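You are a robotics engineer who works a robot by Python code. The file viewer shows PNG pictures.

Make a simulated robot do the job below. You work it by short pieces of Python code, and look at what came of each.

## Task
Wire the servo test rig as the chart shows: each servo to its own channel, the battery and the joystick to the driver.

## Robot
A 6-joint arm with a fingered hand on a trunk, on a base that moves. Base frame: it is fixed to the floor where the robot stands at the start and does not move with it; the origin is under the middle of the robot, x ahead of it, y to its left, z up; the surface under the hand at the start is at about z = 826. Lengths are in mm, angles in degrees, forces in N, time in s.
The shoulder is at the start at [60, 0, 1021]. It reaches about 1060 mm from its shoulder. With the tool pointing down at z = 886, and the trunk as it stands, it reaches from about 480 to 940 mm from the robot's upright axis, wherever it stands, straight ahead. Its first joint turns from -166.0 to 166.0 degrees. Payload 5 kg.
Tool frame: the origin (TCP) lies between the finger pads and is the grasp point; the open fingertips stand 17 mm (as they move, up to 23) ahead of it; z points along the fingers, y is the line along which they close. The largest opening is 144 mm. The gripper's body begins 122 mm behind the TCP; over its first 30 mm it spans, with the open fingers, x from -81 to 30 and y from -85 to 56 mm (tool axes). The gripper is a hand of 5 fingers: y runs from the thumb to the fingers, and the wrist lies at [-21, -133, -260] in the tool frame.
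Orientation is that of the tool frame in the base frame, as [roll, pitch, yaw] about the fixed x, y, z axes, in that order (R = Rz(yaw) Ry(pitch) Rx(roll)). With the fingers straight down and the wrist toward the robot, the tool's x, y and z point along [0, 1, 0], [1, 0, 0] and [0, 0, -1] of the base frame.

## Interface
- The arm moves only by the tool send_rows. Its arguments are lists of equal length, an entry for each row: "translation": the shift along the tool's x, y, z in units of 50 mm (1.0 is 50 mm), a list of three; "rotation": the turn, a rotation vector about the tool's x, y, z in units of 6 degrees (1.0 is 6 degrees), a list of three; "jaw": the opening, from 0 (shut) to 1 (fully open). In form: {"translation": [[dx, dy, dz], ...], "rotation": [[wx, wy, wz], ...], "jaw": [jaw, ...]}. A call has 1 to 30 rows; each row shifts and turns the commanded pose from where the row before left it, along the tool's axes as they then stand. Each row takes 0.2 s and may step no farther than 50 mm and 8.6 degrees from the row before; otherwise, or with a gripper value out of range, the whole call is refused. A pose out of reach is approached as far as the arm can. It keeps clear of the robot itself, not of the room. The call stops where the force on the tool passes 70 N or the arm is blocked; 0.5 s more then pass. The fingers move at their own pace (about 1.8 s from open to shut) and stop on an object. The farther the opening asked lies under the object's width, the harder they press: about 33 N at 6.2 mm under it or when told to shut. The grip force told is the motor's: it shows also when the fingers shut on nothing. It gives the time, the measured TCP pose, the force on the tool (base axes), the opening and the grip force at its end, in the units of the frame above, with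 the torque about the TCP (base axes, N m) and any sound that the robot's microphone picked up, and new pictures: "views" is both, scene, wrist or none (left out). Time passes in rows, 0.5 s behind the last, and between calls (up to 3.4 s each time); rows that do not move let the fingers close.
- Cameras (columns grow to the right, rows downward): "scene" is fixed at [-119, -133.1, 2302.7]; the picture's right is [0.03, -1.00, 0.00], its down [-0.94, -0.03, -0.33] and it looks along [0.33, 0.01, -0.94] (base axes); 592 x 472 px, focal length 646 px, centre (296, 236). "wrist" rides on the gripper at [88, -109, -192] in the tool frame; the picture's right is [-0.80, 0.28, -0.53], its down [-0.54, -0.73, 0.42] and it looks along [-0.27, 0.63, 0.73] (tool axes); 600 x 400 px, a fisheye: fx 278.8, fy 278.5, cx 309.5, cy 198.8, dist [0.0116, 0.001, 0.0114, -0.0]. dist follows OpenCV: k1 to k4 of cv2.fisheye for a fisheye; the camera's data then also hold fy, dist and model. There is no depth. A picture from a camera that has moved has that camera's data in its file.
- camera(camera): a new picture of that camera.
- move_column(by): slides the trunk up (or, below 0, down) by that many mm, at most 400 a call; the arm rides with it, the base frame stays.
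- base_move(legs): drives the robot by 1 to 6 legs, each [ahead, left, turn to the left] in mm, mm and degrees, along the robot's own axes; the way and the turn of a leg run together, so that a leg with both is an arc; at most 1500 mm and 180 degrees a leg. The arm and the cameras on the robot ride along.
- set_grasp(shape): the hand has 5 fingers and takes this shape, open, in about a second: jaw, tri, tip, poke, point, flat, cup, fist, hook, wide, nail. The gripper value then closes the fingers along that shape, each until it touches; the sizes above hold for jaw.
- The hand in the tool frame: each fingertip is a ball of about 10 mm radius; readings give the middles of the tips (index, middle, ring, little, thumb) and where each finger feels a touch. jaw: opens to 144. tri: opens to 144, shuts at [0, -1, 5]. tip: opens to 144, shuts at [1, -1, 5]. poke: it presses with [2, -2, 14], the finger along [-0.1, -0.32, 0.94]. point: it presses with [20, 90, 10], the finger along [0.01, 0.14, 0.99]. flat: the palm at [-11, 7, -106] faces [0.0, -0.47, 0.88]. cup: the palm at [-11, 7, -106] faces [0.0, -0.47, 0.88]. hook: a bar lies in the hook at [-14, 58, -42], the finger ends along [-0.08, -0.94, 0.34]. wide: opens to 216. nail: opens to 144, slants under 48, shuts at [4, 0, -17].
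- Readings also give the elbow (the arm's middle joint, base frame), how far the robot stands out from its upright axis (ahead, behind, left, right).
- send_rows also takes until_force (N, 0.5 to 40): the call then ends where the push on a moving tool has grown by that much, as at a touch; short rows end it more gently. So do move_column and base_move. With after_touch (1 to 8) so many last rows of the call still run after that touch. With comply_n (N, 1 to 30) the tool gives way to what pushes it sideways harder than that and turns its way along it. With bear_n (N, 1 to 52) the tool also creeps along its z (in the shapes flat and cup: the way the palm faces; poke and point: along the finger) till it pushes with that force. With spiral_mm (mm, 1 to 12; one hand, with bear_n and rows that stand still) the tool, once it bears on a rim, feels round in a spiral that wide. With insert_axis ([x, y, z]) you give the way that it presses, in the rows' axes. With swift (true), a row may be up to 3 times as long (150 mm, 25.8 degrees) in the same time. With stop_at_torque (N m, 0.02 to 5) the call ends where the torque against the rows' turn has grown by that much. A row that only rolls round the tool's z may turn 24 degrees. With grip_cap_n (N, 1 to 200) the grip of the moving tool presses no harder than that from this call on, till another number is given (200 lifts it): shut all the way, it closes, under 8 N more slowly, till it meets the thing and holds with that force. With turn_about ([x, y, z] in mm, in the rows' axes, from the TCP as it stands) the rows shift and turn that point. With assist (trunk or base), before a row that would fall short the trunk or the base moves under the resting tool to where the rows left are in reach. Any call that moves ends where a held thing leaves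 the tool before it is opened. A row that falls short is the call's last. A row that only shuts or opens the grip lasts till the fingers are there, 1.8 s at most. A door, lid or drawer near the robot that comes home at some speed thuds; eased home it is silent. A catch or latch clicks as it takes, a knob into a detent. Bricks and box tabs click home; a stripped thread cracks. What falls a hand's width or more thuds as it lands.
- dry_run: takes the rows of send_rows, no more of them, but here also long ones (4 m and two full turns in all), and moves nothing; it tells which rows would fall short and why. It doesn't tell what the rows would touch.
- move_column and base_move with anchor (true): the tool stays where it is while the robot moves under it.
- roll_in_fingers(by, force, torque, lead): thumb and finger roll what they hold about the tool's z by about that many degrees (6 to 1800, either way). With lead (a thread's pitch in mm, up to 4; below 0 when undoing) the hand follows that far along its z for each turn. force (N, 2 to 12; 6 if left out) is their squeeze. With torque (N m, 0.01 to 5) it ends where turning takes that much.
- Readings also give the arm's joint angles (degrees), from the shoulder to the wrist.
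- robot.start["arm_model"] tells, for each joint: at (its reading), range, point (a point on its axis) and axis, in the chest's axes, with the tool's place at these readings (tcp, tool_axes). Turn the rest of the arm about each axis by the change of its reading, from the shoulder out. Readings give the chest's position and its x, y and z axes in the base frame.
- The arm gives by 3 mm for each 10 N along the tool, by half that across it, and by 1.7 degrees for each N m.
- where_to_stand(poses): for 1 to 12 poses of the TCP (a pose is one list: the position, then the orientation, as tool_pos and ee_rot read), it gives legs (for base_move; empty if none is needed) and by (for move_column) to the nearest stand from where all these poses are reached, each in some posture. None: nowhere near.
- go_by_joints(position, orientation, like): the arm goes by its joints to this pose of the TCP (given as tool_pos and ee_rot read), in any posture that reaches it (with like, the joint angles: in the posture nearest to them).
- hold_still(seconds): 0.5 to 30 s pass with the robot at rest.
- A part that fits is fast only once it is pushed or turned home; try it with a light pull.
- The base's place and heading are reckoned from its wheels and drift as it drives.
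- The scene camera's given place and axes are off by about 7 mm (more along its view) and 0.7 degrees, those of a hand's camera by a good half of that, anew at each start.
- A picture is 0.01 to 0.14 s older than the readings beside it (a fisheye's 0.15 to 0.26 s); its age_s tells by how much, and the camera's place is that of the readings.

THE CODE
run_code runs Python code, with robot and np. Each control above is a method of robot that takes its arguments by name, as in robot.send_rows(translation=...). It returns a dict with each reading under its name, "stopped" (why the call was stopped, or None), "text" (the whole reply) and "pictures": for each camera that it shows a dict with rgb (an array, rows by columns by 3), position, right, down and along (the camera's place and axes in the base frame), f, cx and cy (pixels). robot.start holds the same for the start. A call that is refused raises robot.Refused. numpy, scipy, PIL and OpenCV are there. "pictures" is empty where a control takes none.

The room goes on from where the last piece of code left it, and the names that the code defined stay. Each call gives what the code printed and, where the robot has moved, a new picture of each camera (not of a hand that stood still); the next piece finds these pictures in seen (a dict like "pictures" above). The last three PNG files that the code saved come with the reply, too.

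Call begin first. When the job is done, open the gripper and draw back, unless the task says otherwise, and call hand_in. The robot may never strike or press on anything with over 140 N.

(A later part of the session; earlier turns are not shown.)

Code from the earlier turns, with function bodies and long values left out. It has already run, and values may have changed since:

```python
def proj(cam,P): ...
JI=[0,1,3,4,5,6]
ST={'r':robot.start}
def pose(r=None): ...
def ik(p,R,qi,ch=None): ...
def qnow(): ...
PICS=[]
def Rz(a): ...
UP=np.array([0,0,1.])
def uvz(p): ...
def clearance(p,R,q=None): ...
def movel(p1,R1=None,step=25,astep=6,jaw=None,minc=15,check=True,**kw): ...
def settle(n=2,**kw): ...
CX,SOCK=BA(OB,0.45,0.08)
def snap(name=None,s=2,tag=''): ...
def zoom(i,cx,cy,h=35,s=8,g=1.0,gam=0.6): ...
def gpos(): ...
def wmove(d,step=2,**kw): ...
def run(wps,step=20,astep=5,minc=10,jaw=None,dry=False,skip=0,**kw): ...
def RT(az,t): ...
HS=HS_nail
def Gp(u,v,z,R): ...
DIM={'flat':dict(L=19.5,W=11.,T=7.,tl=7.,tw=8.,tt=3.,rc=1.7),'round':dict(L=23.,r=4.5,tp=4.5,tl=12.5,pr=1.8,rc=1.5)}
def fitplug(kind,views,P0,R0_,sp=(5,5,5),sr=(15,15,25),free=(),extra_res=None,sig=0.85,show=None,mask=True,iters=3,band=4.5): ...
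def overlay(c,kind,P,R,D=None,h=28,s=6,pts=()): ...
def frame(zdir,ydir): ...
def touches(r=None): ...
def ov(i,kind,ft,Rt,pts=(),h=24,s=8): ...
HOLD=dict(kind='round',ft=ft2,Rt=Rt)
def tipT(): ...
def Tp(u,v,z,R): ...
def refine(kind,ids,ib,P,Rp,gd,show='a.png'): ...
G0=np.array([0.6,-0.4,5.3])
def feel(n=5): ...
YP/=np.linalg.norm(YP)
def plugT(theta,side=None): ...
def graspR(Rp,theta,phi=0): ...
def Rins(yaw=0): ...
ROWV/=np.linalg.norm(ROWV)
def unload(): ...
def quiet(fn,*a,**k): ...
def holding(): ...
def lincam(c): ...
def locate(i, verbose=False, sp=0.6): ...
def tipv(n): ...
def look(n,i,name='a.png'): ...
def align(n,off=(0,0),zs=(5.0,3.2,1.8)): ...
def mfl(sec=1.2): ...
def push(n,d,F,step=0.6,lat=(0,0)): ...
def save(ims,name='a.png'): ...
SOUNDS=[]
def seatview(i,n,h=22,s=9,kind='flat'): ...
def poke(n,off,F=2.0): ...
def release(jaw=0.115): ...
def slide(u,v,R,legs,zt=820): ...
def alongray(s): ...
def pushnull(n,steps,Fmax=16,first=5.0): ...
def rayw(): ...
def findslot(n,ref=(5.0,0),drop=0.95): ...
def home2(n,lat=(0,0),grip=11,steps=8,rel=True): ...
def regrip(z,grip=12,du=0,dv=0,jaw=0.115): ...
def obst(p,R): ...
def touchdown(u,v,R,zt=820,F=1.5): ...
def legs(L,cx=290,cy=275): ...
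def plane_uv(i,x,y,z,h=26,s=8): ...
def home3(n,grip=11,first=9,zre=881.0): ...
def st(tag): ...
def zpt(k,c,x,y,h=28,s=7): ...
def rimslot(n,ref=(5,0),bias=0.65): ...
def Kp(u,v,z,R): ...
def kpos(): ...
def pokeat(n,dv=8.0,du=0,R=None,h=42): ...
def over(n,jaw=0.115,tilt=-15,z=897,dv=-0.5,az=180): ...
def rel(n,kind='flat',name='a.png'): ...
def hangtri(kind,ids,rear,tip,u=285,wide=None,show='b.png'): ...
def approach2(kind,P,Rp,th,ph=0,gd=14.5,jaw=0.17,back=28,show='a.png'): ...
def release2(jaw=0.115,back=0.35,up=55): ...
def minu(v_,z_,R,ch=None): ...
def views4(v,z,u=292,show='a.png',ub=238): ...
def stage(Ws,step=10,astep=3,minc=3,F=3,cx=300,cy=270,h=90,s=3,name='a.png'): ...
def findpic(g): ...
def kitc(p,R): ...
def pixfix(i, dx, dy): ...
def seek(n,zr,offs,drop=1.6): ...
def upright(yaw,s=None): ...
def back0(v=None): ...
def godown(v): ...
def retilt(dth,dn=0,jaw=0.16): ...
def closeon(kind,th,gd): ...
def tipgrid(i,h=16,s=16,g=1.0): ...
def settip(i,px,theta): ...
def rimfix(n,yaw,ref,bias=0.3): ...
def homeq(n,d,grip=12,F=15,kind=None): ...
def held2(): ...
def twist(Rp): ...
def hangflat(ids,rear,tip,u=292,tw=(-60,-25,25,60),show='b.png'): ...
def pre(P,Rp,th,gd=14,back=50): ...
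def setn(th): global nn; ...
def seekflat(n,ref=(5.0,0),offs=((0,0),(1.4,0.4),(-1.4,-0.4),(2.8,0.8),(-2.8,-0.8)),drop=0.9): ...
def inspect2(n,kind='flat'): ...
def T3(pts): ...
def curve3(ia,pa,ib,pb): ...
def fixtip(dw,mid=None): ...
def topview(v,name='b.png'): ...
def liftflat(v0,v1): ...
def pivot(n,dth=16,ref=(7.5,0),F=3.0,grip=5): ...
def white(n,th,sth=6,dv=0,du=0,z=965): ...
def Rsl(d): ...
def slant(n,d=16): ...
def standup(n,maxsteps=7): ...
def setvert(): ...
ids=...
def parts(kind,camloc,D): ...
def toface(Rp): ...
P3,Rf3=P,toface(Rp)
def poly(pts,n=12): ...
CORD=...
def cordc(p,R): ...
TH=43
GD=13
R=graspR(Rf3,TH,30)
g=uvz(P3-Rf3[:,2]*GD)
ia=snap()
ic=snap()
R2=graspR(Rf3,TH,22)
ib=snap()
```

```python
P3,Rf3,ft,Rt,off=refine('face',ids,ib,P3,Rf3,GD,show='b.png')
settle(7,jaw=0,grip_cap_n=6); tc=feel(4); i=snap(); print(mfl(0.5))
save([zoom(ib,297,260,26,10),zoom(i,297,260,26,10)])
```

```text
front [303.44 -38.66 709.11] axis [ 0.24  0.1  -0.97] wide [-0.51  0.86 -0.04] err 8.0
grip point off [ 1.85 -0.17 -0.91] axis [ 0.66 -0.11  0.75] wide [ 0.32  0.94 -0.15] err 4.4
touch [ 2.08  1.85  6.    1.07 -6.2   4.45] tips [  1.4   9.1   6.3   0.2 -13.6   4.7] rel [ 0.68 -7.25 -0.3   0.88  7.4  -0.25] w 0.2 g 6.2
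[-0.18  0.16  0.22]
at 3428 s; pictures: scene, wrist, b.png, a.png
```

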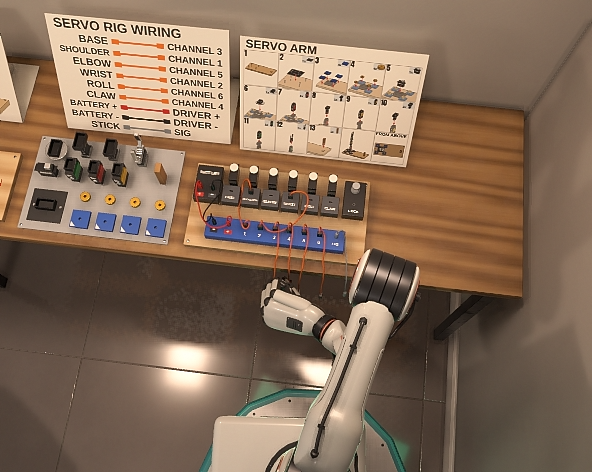

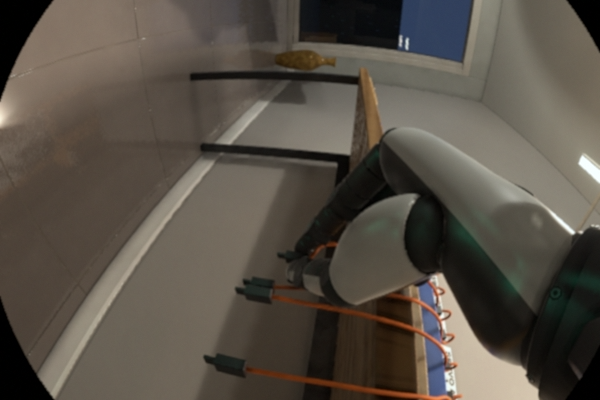

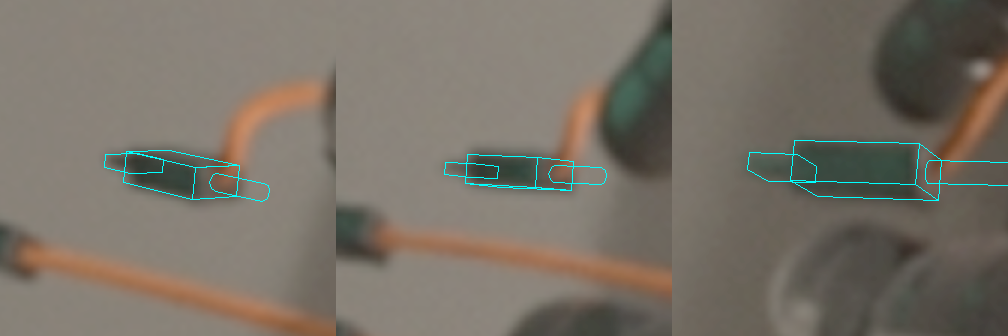

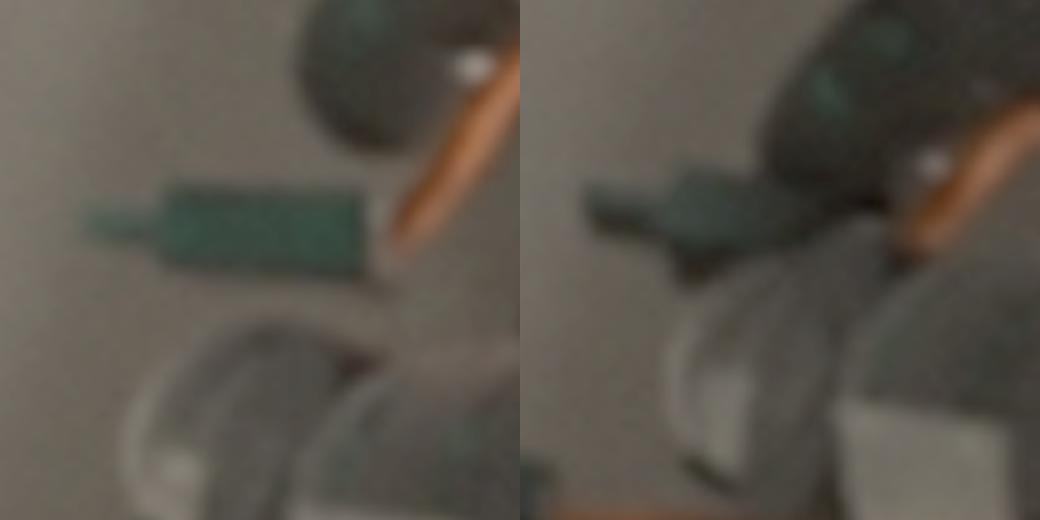

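```python
DIM['face']['W']=7.0
def inhand3(i,theta,mid,gd=14,sth=8.0,sn=2.5,sroll=5,show='a.png',kind='face',noff=0):
    c=PICS[i]; p,R=c['pose']; Rt0=plugT(theta); mid=np.asarray(mid,float)
    def er(P,Rp):
        Rt=R.T@Rp; a=Rt[:,2]; f=R.T@(P-p); g=f+a*((mid-f)@a); d=g-mid; nv=np.array([-a[2],0,a[0]])
        return np.array([d@YP/0.4,(d@nv-noff)/sn,(np.degrees(np.arctan2(a[0],a[2]))-theta)/sth,np.degrees(a@YP)/1.5,np.degrees(Rt[:,0]@YP)/sroll])*6
    P,Rp,D,e=fitplug(kind,[lincam(c)],p+R@(mid+Rt0[:,2]*gd),R@Rt0,sp=(3,2,2),sr=(8,12,10),extra_res=er,iters=3,band=3.5)
    Rt=R.T@Rp; ft=R.T@(P-p); a=Rt[:,2]; g=ft+a*((mid-ft)@a); nv=np.array([-a[2],0,a[0]]); HOLD.update(kind=kind,ft=ft,Rt=Rt,mid=g)
    print('in hand: theta %.1f side %.1f'%(np.degrees(np.arctan2(a[0],a[2])),np.degrees(np.arcsin(a[1]))),'gd %.1f noff %.1f'%((ft-mid)@a,(g-mid)@nv),'roll %.1f'%np.degrees(Rt[:,1]@nv),'tip',tipT(),'err %.1f'%e)
    if show: save([ov(i,kind,ft,Rt,h=24,s=10),zoom(i,294,258,24,10)],show)
inhand3(i,50,tc[0].mean(0),noff=-1.5)
```

```text
in hand: theta 51.2 side -6.9 gd 14.5 noff -2.4 roll -7.4 tip [20.23 -4.76 17.08] err 9.1
at 3428 s; pictures: a.png
```

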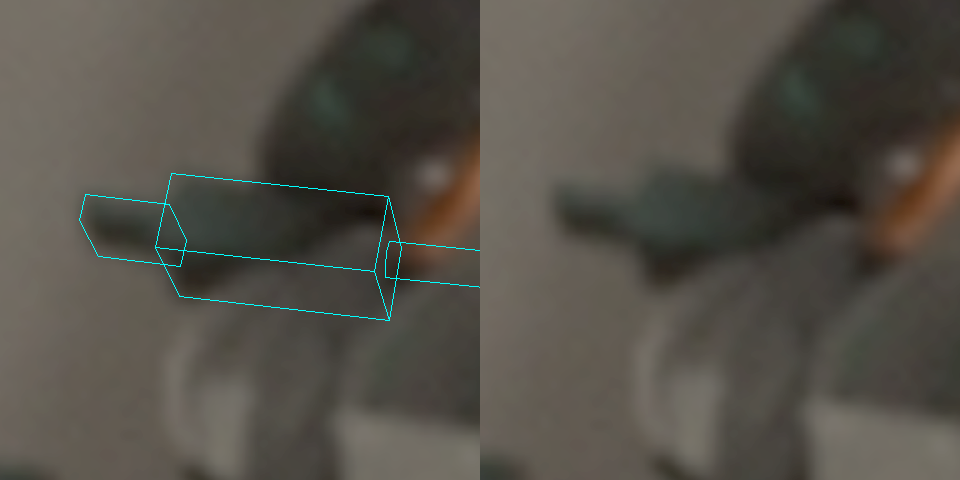

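```python
def liftflat(v0,v1):
    g=gpos(); R=pose()[1]
    return stage([[Gp(g[0]-22,g[1]+12,g[2]+10,R),Gp(260,v0,765,RT(180,-42))],[Gp(258,v0,815,RT(180,-31)),Gp(264,v0,860,RT(180,-27))],[Gp(286,v0,915,RT(180,-29)),Gp(325,(v0+v1)/2,970,RT(180,-35))]],name='b.png',h=110)
ok=liftflat(-15,20)
if ok: ok=stage([[Gp(390,25,1005,RT(180,-45))]],h=130,s=4,cx=270,cy=260)
```

```text
[259. -14. 765.] [-0.   0.4 -0.3] None
[264. -13. 859.] [ 0.3 -0.6  0. ] None
[325.   2. 972.] [ 0.6 -0.  -0.1] None
[ 389.   24. 1006.] [-0.5  0.2  0.5] None
at 3446 s; pictures: scene, wrist, b.png, a.png
```

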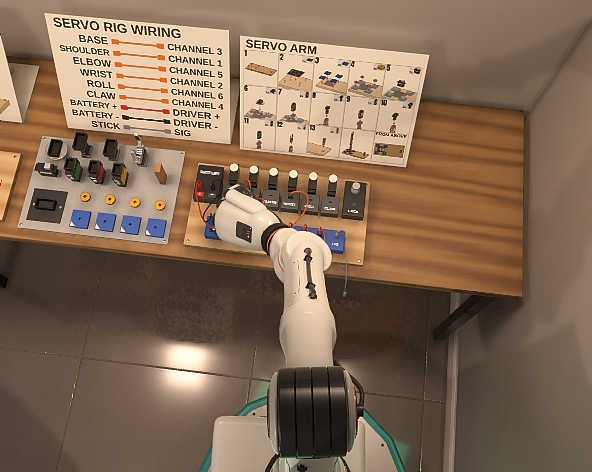

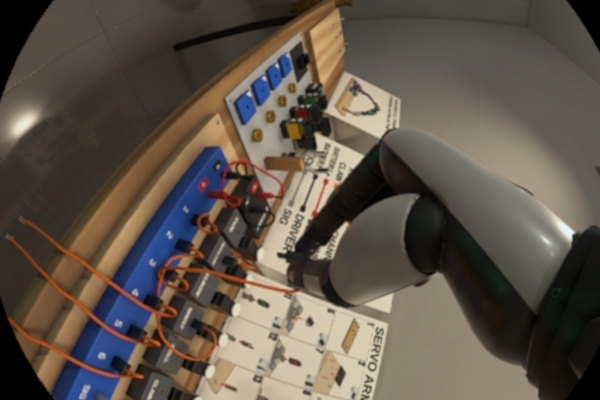

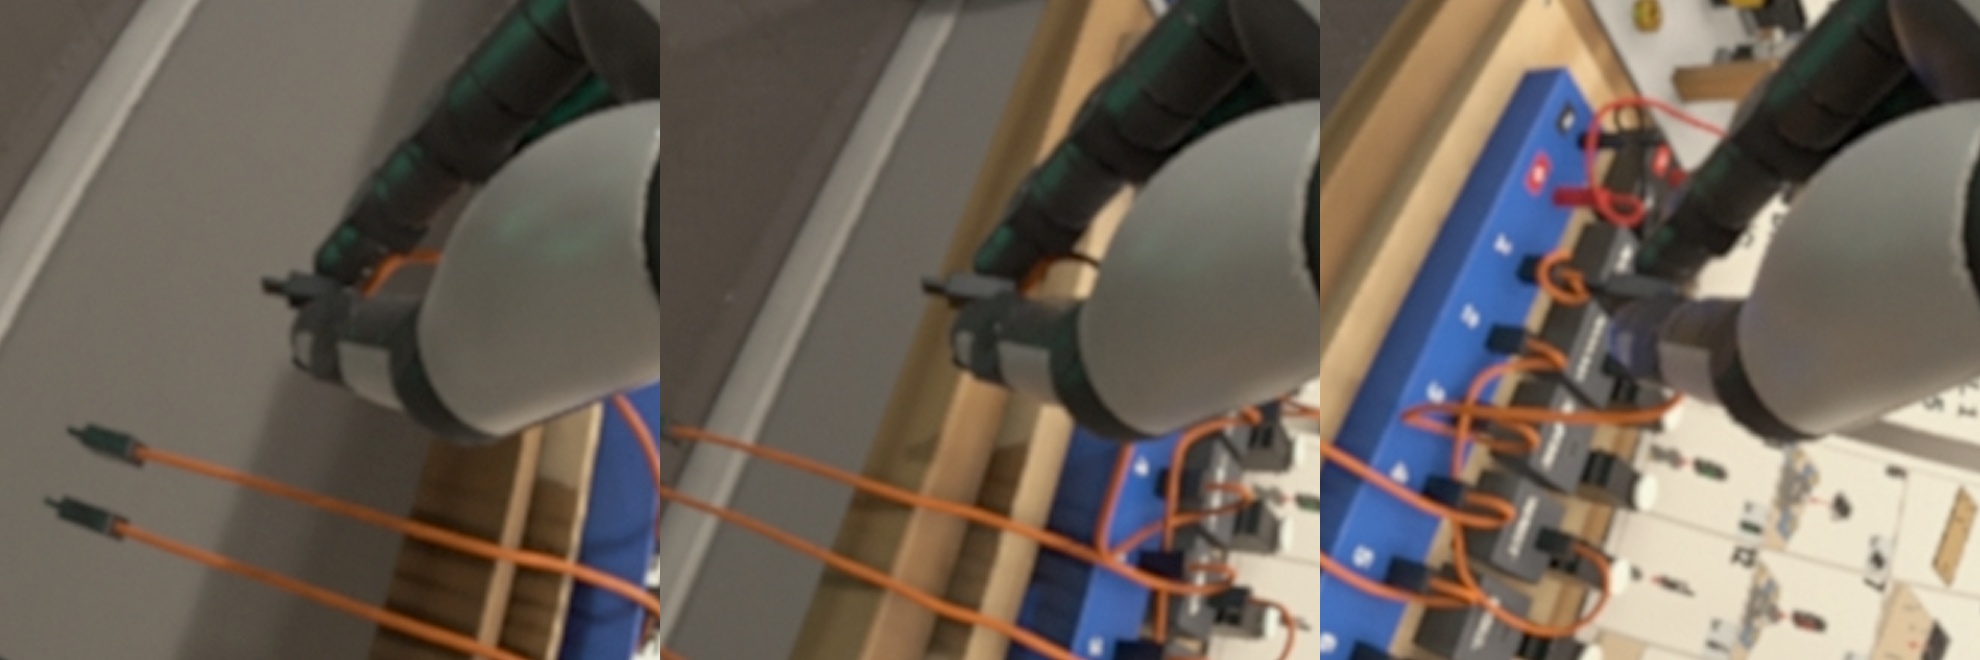

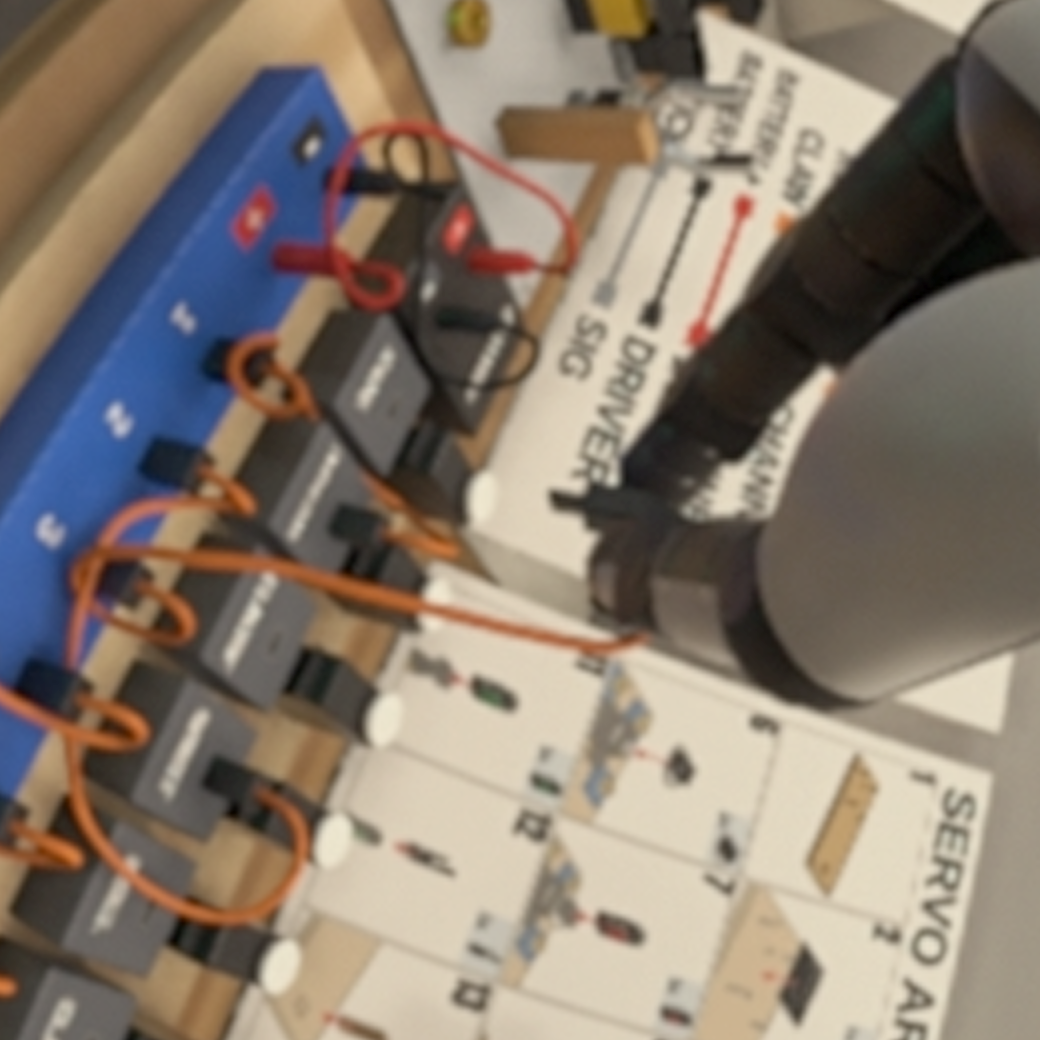

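```python
run([Gp(400,18,985,RT(180,-45))],step=8,until_force=3); settle(2); tc=feel(4); i=snap(); inhand3(i,51,tc[0].mean(0),gd=14.5,noff=-2,show='c.png')
n='BASE'; s_=SOCK[n]
W=[[Gp(425,50,975,Rz(-40)@RT(180,-52))],[Tp(462,82,925,Rins(-90))]]
run(sum(W,[])+[Tp(*(s_-[0,0,7.6]),Rins(-90))],step=10,astep=3,dry=True); print(obst(*Tp(*(s_-[0,0,7.6]),Rins(-90))),kitc(*Tp(*(s_-[0,0,7.6]),Rins(-90))))
```

```text
touch [ 2.22  1.83  6.2   0.92 -5.72  4.85] tips [  1.4   9.1   6.3   0.2 -13.6   4.7] rel [ 0.82 -7.27 -0.1   0.72  7.88  0.15] w 0.2 g 5.8
in hand: theta 54.3 side -9.0 gd 14.4 noff -3.3 roll -7.4 tip [21.16 -5.44 15.49] err 16.6
43 E 0.0 dq 10.0 {'table': (47, 1, 42), 'rwall': (427, 21, 0), 'bwall': (290, 4, 42), 'chart': (121, 3, 42), 'rig': (-8, 1, 42), 'kit': (5, 19, 42)}
[[ -2.  15. 131. -57. -40. -11.]
 [-16.  16. 133.   2. -31. -51.]
 [-29.  23. 125.  61. -42. -82.]
 [-36.  34. 111.  95. -59. -87.]
 [-39.  47.  90. 121. -78. -87.]
 [-38.  61.  66. 139. -97. -83.]
 [-38.  71.  58. 139. -97. -82.]] [-38.  71.  58. 139. -97. -82.]
{'knob': (270, 0), 'servos': (-5, 0), 'box': (252, 0), 'board': (29, 1), 'chart': (114, 3)} (64, 8)
at 3450 s; pictures: scene, wrist, c.png
```

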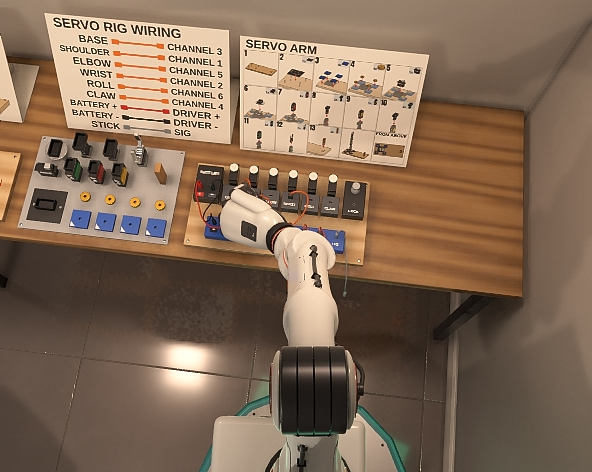

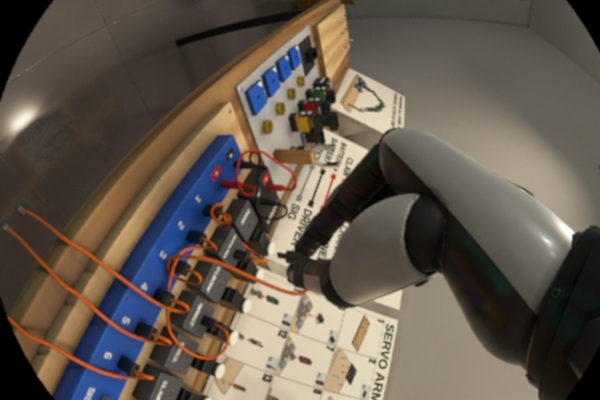

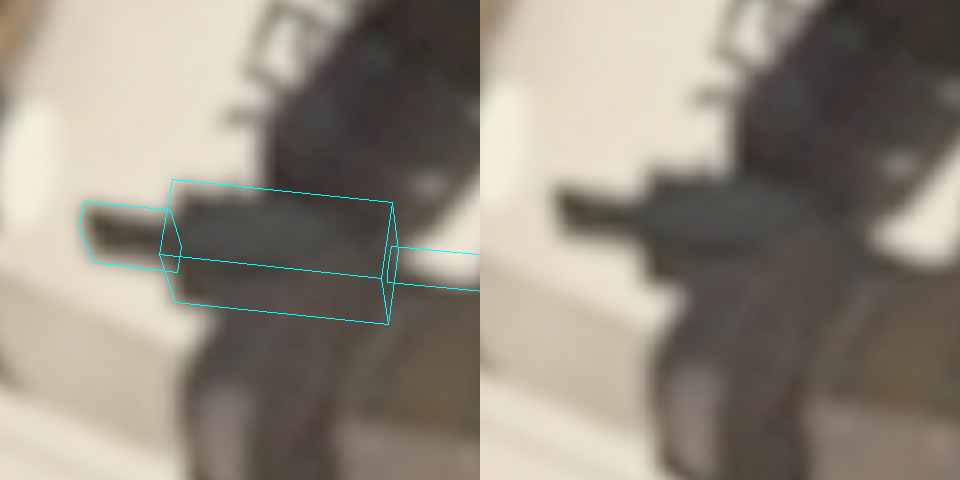

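```python
ok=stage(W+[[Tp(s_[0]-2,s_[1],s_[2]+25,Rins(-90)),Tp(s_[0],s_[1],s_[2]+10,Rins(-90))]],h=110,s=3,cx=280,cy=270,minc=-20,step=8,name='b.png')
t,i,k=tipv(n); print(t,k); look(n,i)
```

```text
[423.  51. 975.] [ 0.2 -0.1 -0.3] None
[464.  78. 947.] [-0.2  0.2 -0.2] None
[473.  91. 898.] [-0.3 -0.3 -0.1] None
[-1.13 -0.72 11.36] 8
at 3461 s; pictures: scene, wrist, b.png, a.png
```

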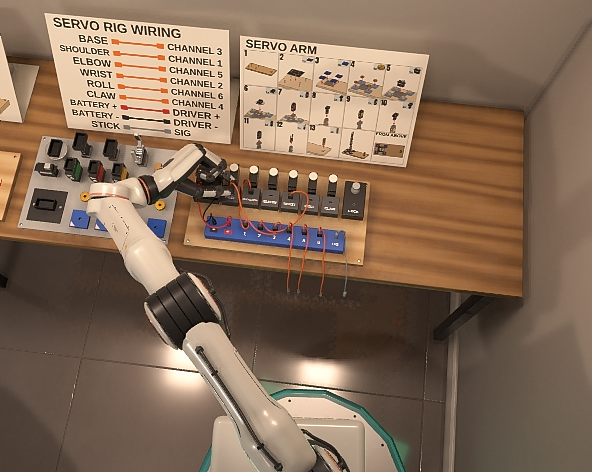

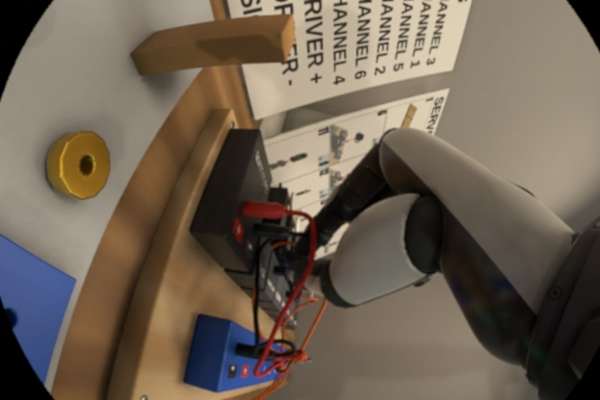

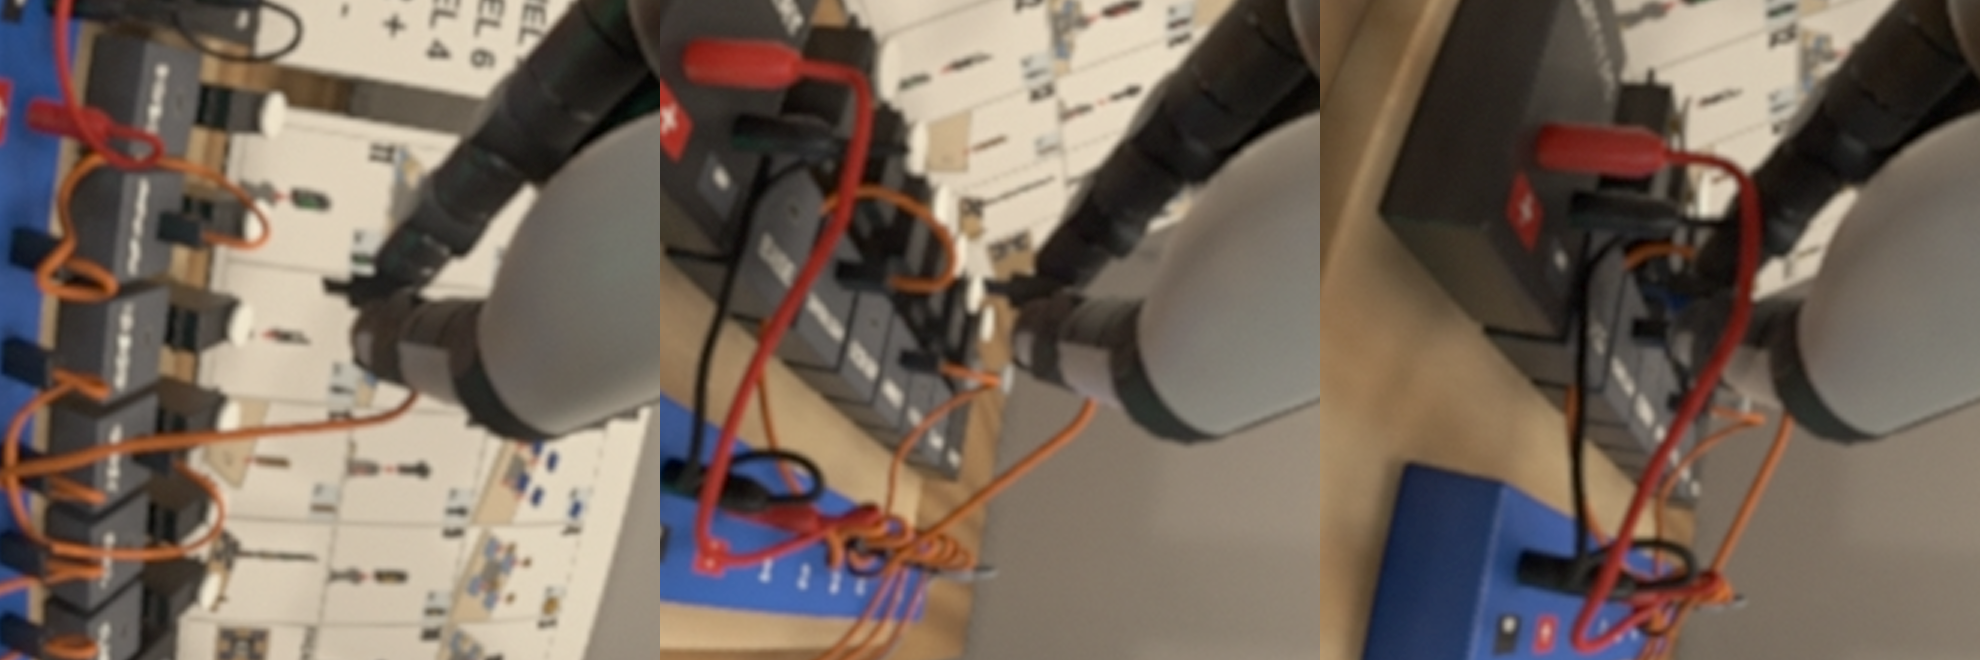

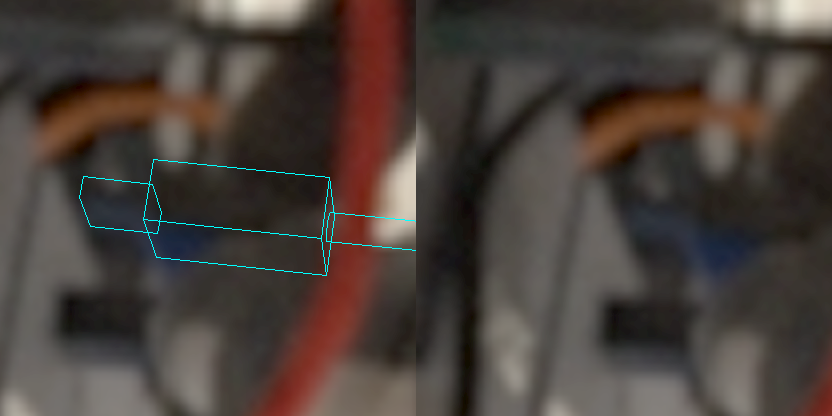

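```python
k0=len(SOUNDS)
t,i=align(n,(-5,0),zs=(7,3.5)); t,f,i=poke(n,(-5,0)); look(n,i,'b.png'); zr=t[2]+0.15*f[2]; print('ray',rayw(),touches()); locate(i,True)
t,f,i=poke(n,(0,0)); look(n,i); print(touches())
```

```text
aligned [-5.28 -0.48  3.63] 8
poke (-5, 0) -> [-4.03  0.02  0.32] 8 F [-0.12  0.02  1.77] z0 0.59 
ray [ 0.36 -0.91 -0.2 ] [[1.7, 3.5, 6.5], None, None, None, [0.9, -6.3, 5.9]]
[('D-', 0.99), ('D+', 0.99), ('B+', 0.99), ('B-', 0.97), ('BASE', 0.91), ('SHOULDER', 0.99), ('ELBOW', 0.99), ('WRIST', 0.97)] [-0.03  0.04 -0.   -0.15  0.23  0.15 -0.23 -0.05 -2.36 -5.03  0.12  0.1   0.2   0.23  0.02 -0.12]
poke (0, 0) -> [-1.19  0.34  0.33] 8 F [ 0.09 -0.25  1.75] z0 0.60 
[[1.8, 2.9, 5.9], None, None, None, [0.4, -5.3, 5.5]]
at 3473 s; pictures: scene, wrist, b.png, a.png
```

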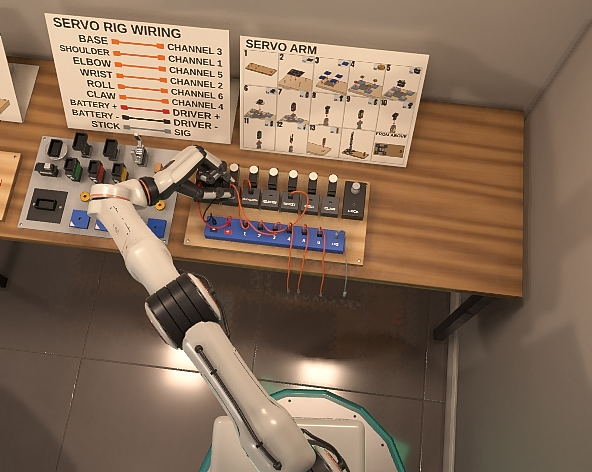

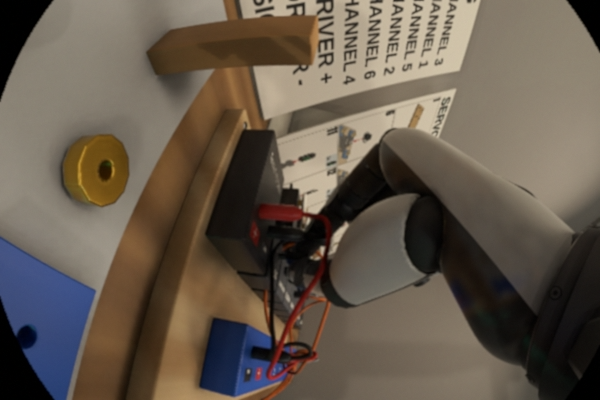

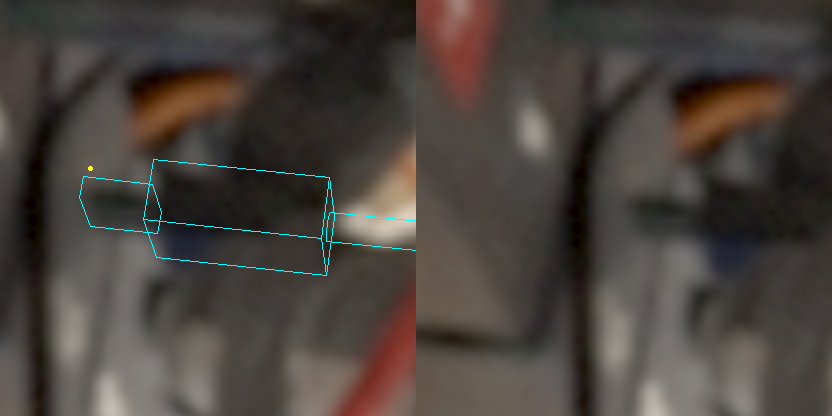

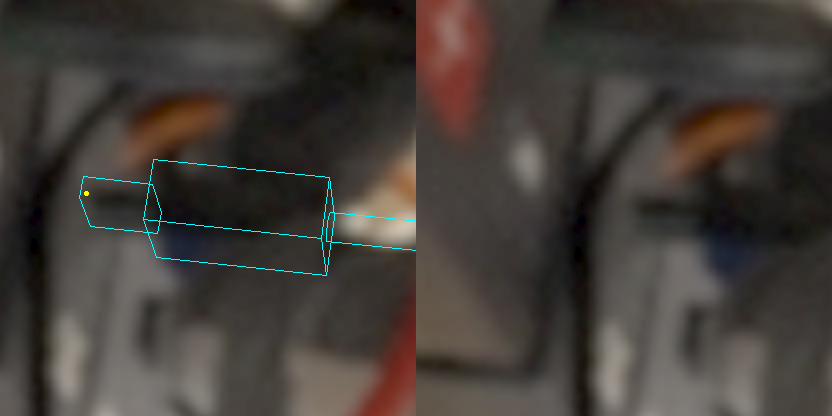

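```python
def seekl(n,zr,offs,drop=1.1):
    for o in offs:
        t,f,i=poke(n,o); z=t[2]+0.15*f[2]
        if z<zr-drop: look(n,i); return True
        if not holding(): break
    look(n,i); return False
print(seekl(n,0.6,[(0.9,0),(0.3,1.9),(1.5,-1.9)]))
```

```text
poke (0.9, 0) -> [-0.1  -0.23  0.34] 8 F [0.65 0.2  1.13] z0 0.51 
poke (0.3, 1.9) -> [ 0.05  2.59 -0.74] 9 F [-0.52 -0.15  1.62] z0 -0.49 
poke (1.5, -1.9) -> [ 1.82 -1.57  0.08] 9 F [ 0.19 -0.26  1.73] z0 0.34 
False
at 3487 s; pictures: scene, wrist, a.png
```

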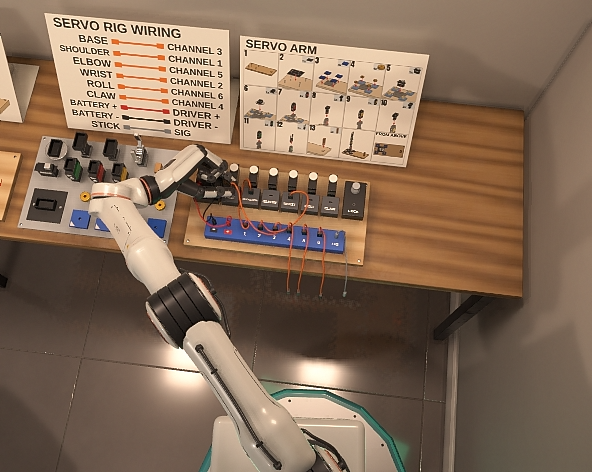

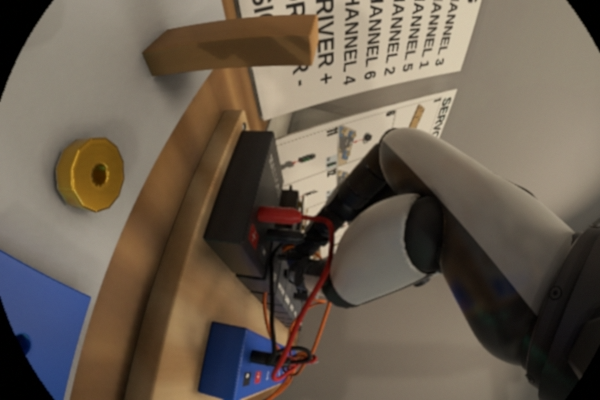

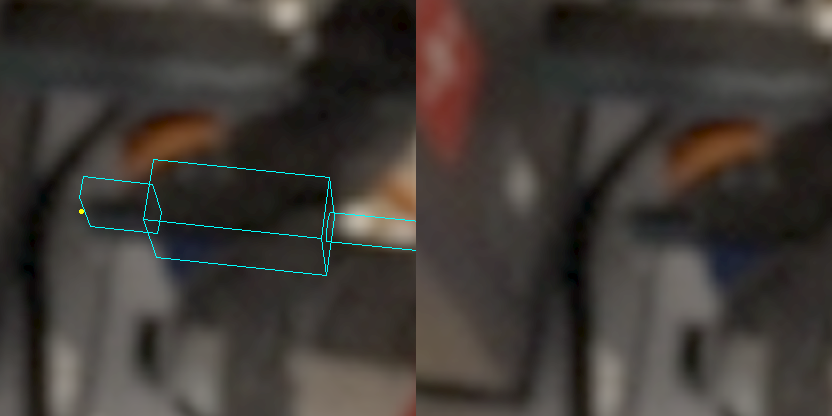

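```python
quiet(wmove,[0,0,4],step=1.5); a=HOLD['Rt'][:,2]; HOLD['mid']=HOLD['mid']+np.array([-a[2],0,a[0]])*1.3
upright(-90,2.8); t,f,i=poke(n,(0.3,0)); look(n,i); print(touches())
```

```text
theta 51.4 side -5.7 gd 15.0 tip [20.37 -4.22 17.89]
turn 4.3
[-0.26  0.1   0.09] [[1.3, 1.7, 6.1], None, None, None, [0.8, -5.7, 5.2]]
poke (0.3, 0) -> [ 0.19  0.35 -1.21] 9 F [ 0.38 -0.    1.12] z0 -1.04 
[[0.9, 1.9, 6.3], None, None, None, [0.6, -4.7, 4.8]]
at 3494 s; pictures: scene, wrist, a.png
```

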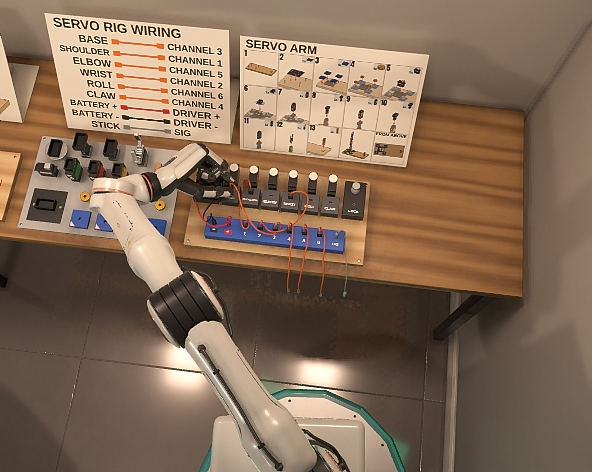

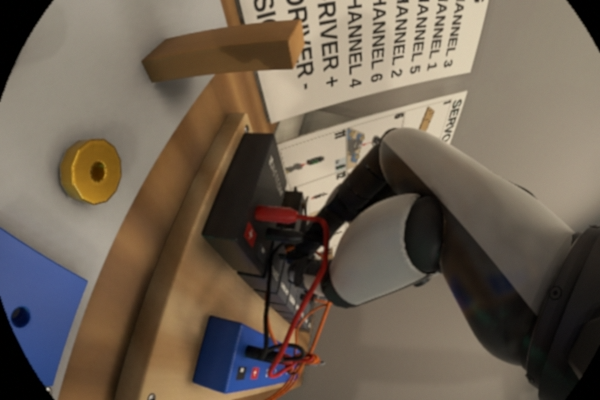

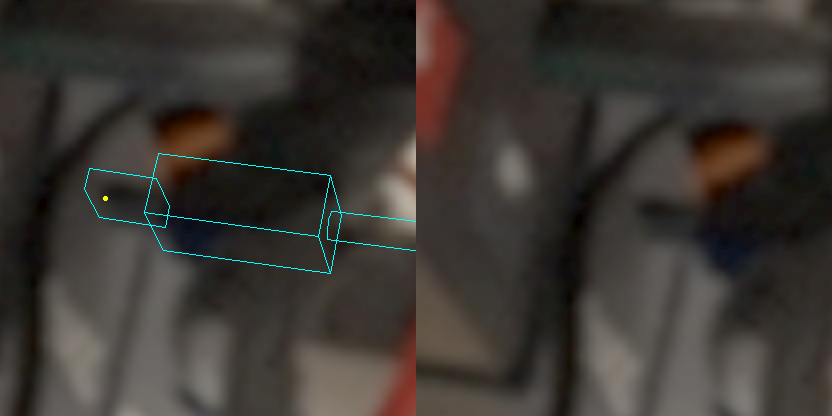

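```python
def rd(tag):
    f=mfl(0.8); t,i,k=tipv(n); print(tag,t.round(2),'F',f.round(1),'z0 %.2f'%(t[2]+0.15*f[2])); return t,f,i
def yawtip(d):
    p,R=pose(); t=p+R@tipT(); R2=Rz(d)@R; return movel(t-R2@tipT(),R2,step=1.5,astep=1.3,check=False)
quiet(wmove,[0.3,0,-1.0],step=0.5); rd('press')
quiet(wmove,[0,1.3,0],step=0.6); rd('+v')
quiet(wmove,[0,-2.4,0],step=0.6); rd('-v')
quiet(wmove,[0,1.1,0],step=0.6); rd('mid')
yawtip(5); rd('yaw+5'); yawtip(-10); rd('yaw-5'); yawtip(5); t,f,i=rd('yaw0'); look(n,i); print(touches())
```

```text
press [ 0.21  0.38 -1.2 ] F [ 0.4 -0.   1. ] z0 -1.06
+v [ 0.2   1.81 -1.14] F [ 0.5 -1.1  1.2] z0 -0.95
-v [-0.   -1.31 -1.68] F [0.2 0.5 1.4] z0 -1.48
mid [ 0.11 -0.41 -1.62] F [ 0.8 -0.   1.5] z0 -1.39
yaw+5 [ 0.35 -0.15 -1.69] F [ 0.4 -0.2  1. ] z0 -1.54
yaw-5 [ 0.11  0.51 -1.56] F [ 0.5 -0.1  0.4] z0 -1.51
yaw0 [ 0.5   0.01 -1.56] F [0.2 0.  0.8] z0 -1.44
[[1.4, 1.9, 5.9], None, None, None, [0.8, -6.3, 5.5]]
at 3508 s; pictures: scene, wrist, a.png
```

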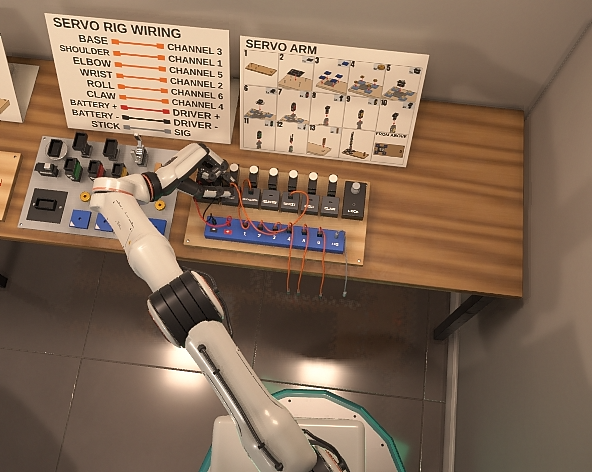

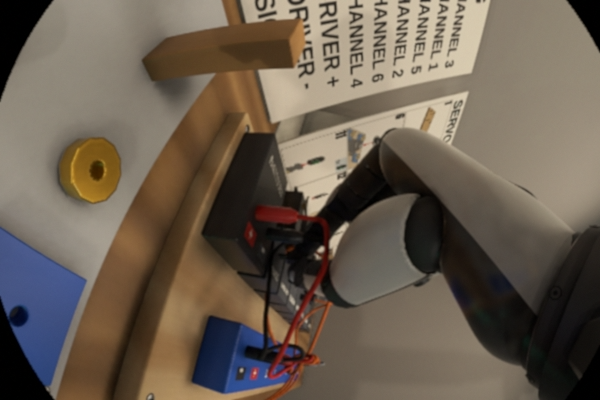

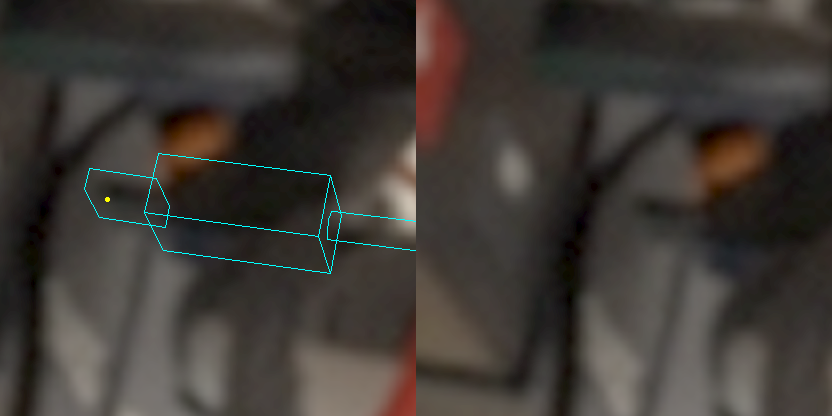

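```python
settle(1,jaw=0,grip_cap_n=11); t,f,i=push(n,6,8,step=1.2,lat=(0.2,-0.3)); look(n,i); print(gpos(),ST['r']['gripper_force'],ST['r']['fingertips'])
```

```text
push 6 8 -> [ 1.26  0.59 -3.86] 8 F [1.31 0.39 7.49] free [-0.6, 3.8, 6.4] [-1.0, -4.0, 5.4]
[475.2   93.11 883.61] 11.0 [[2.4, 9.5, 6.9], [-12.2, -3.0, -83.1], [-36.2, -5.5, -93.7], [-52.2, -8.6, -100.4], [-2.0, -12.9, 4.8]]
at 3511 s; pictures: scene, wrist, a.png
```

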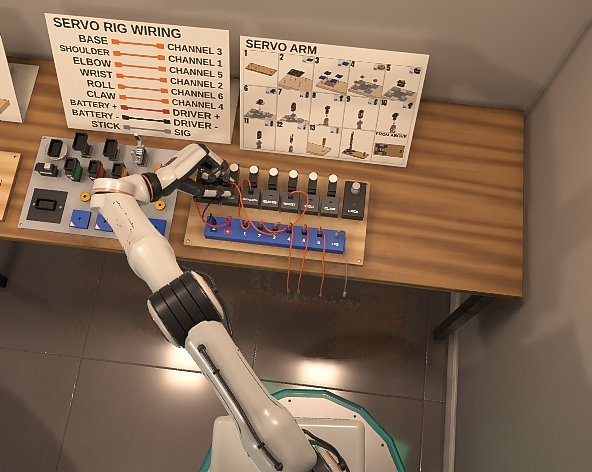

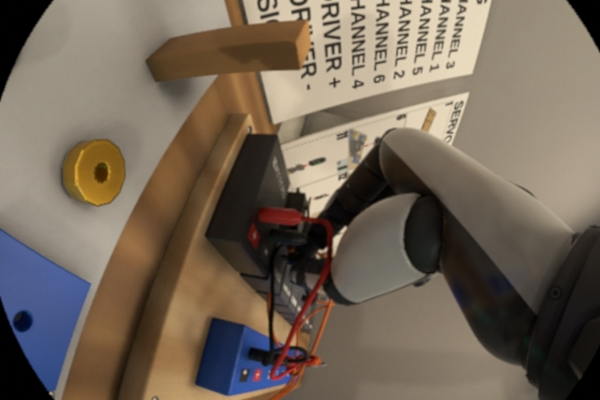

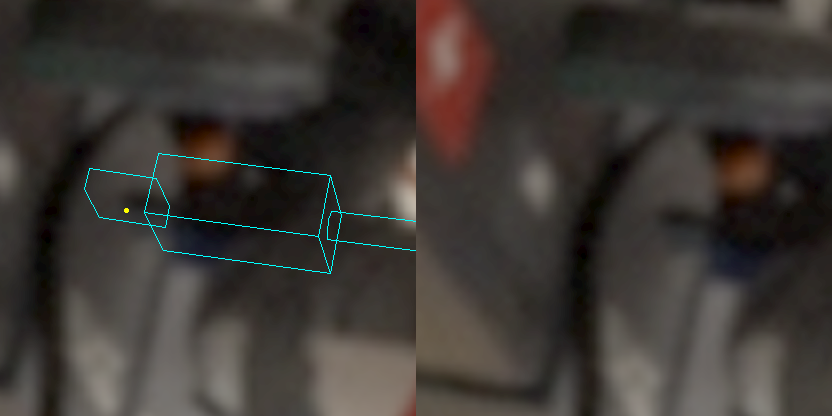

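```python
t,f,i=push(n,7.5,10,step=1.9,lat=(0.2,0)); look(n,i); print(SOUNDS[k0:],gpos(),ST['r']['fingertips'])
```

```text
push 7.5 10 -> [ 2.16  0.74 -9.23] 10 F [ 1.35  0.98 13.75] free [-0.3, 2.6, 7.1] [-3.6, -3.8, 4.6]
[] [474.92  92.86 878.53] [[2.0, 9.0, 6.8], [-12.2, -3.0, -83.1], [-36.2, -5.5, -93.7], [-52.2, -8.6, -100.4], [-5.9, -12.1, 5.2]]
at 3513 s; pictures: scene, wrist, a.png
```

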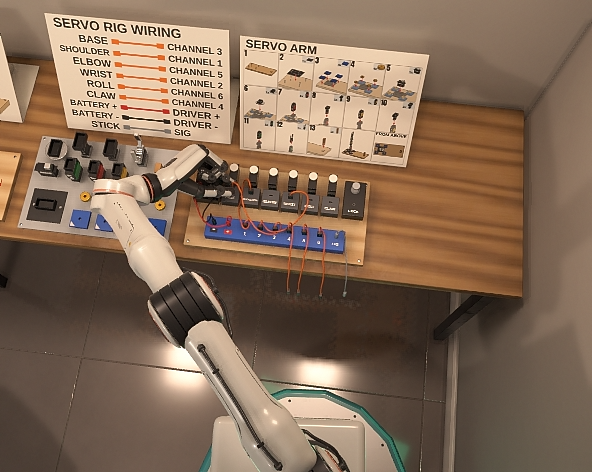

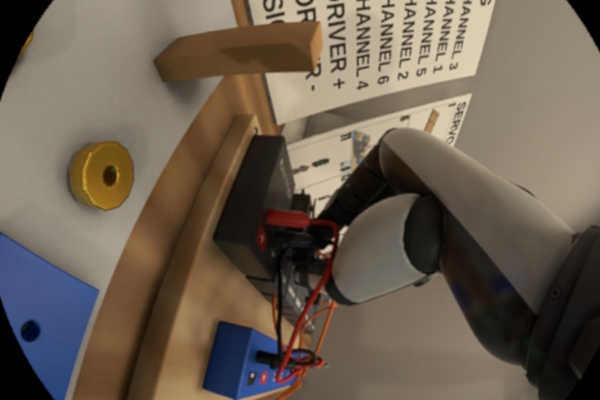

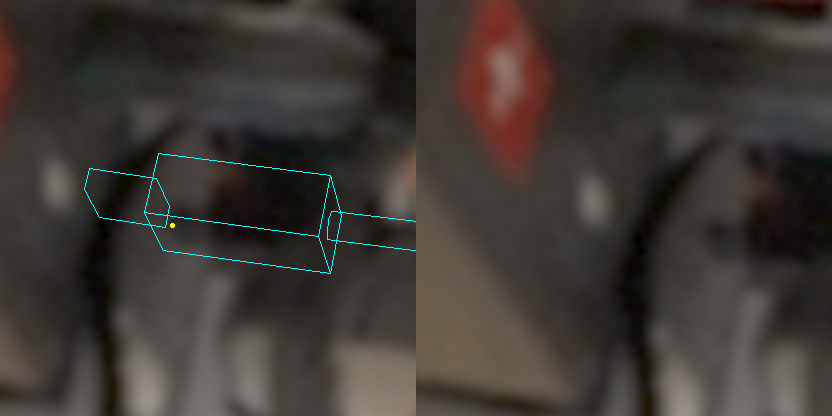

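```python
unload(); settle(2,jaw=0,grip_cap_n=6); t,f,i=rd('unloaded'); print(touches(),ST['r']['fingertips'],gpos())
Pn,k=seatview(i,n); Rface=frame(-UP,Rz(-90)@ROWV); c=np.round(proj(PICS[i],Pn+[0,0,8])).astype(int)
save([overlay(PICS[i],'face',Pn,Rface,h=22,s=11),zoom(i,c[0],c[1],22,11,g=2.0)])
```

```text
unloaded [ 1.08 -0.54 -6.19] F [1.8 1.1 0.8] z0 -6.07
[[2.2, 1.1, 7.4], None, None, None, [-2.3, -7.5, 5.4]] [[2.9, 7.1, 5.6], [-12.2, -3.0, -83.1], [-36.2, -5.5, -93.7], [-52.2, -8.6, -100.4], [-3.2, -16.3, 6.6]] [474.99  90.79 881.11]
at 3518 s; pictures: scene, wrist, a.png
```

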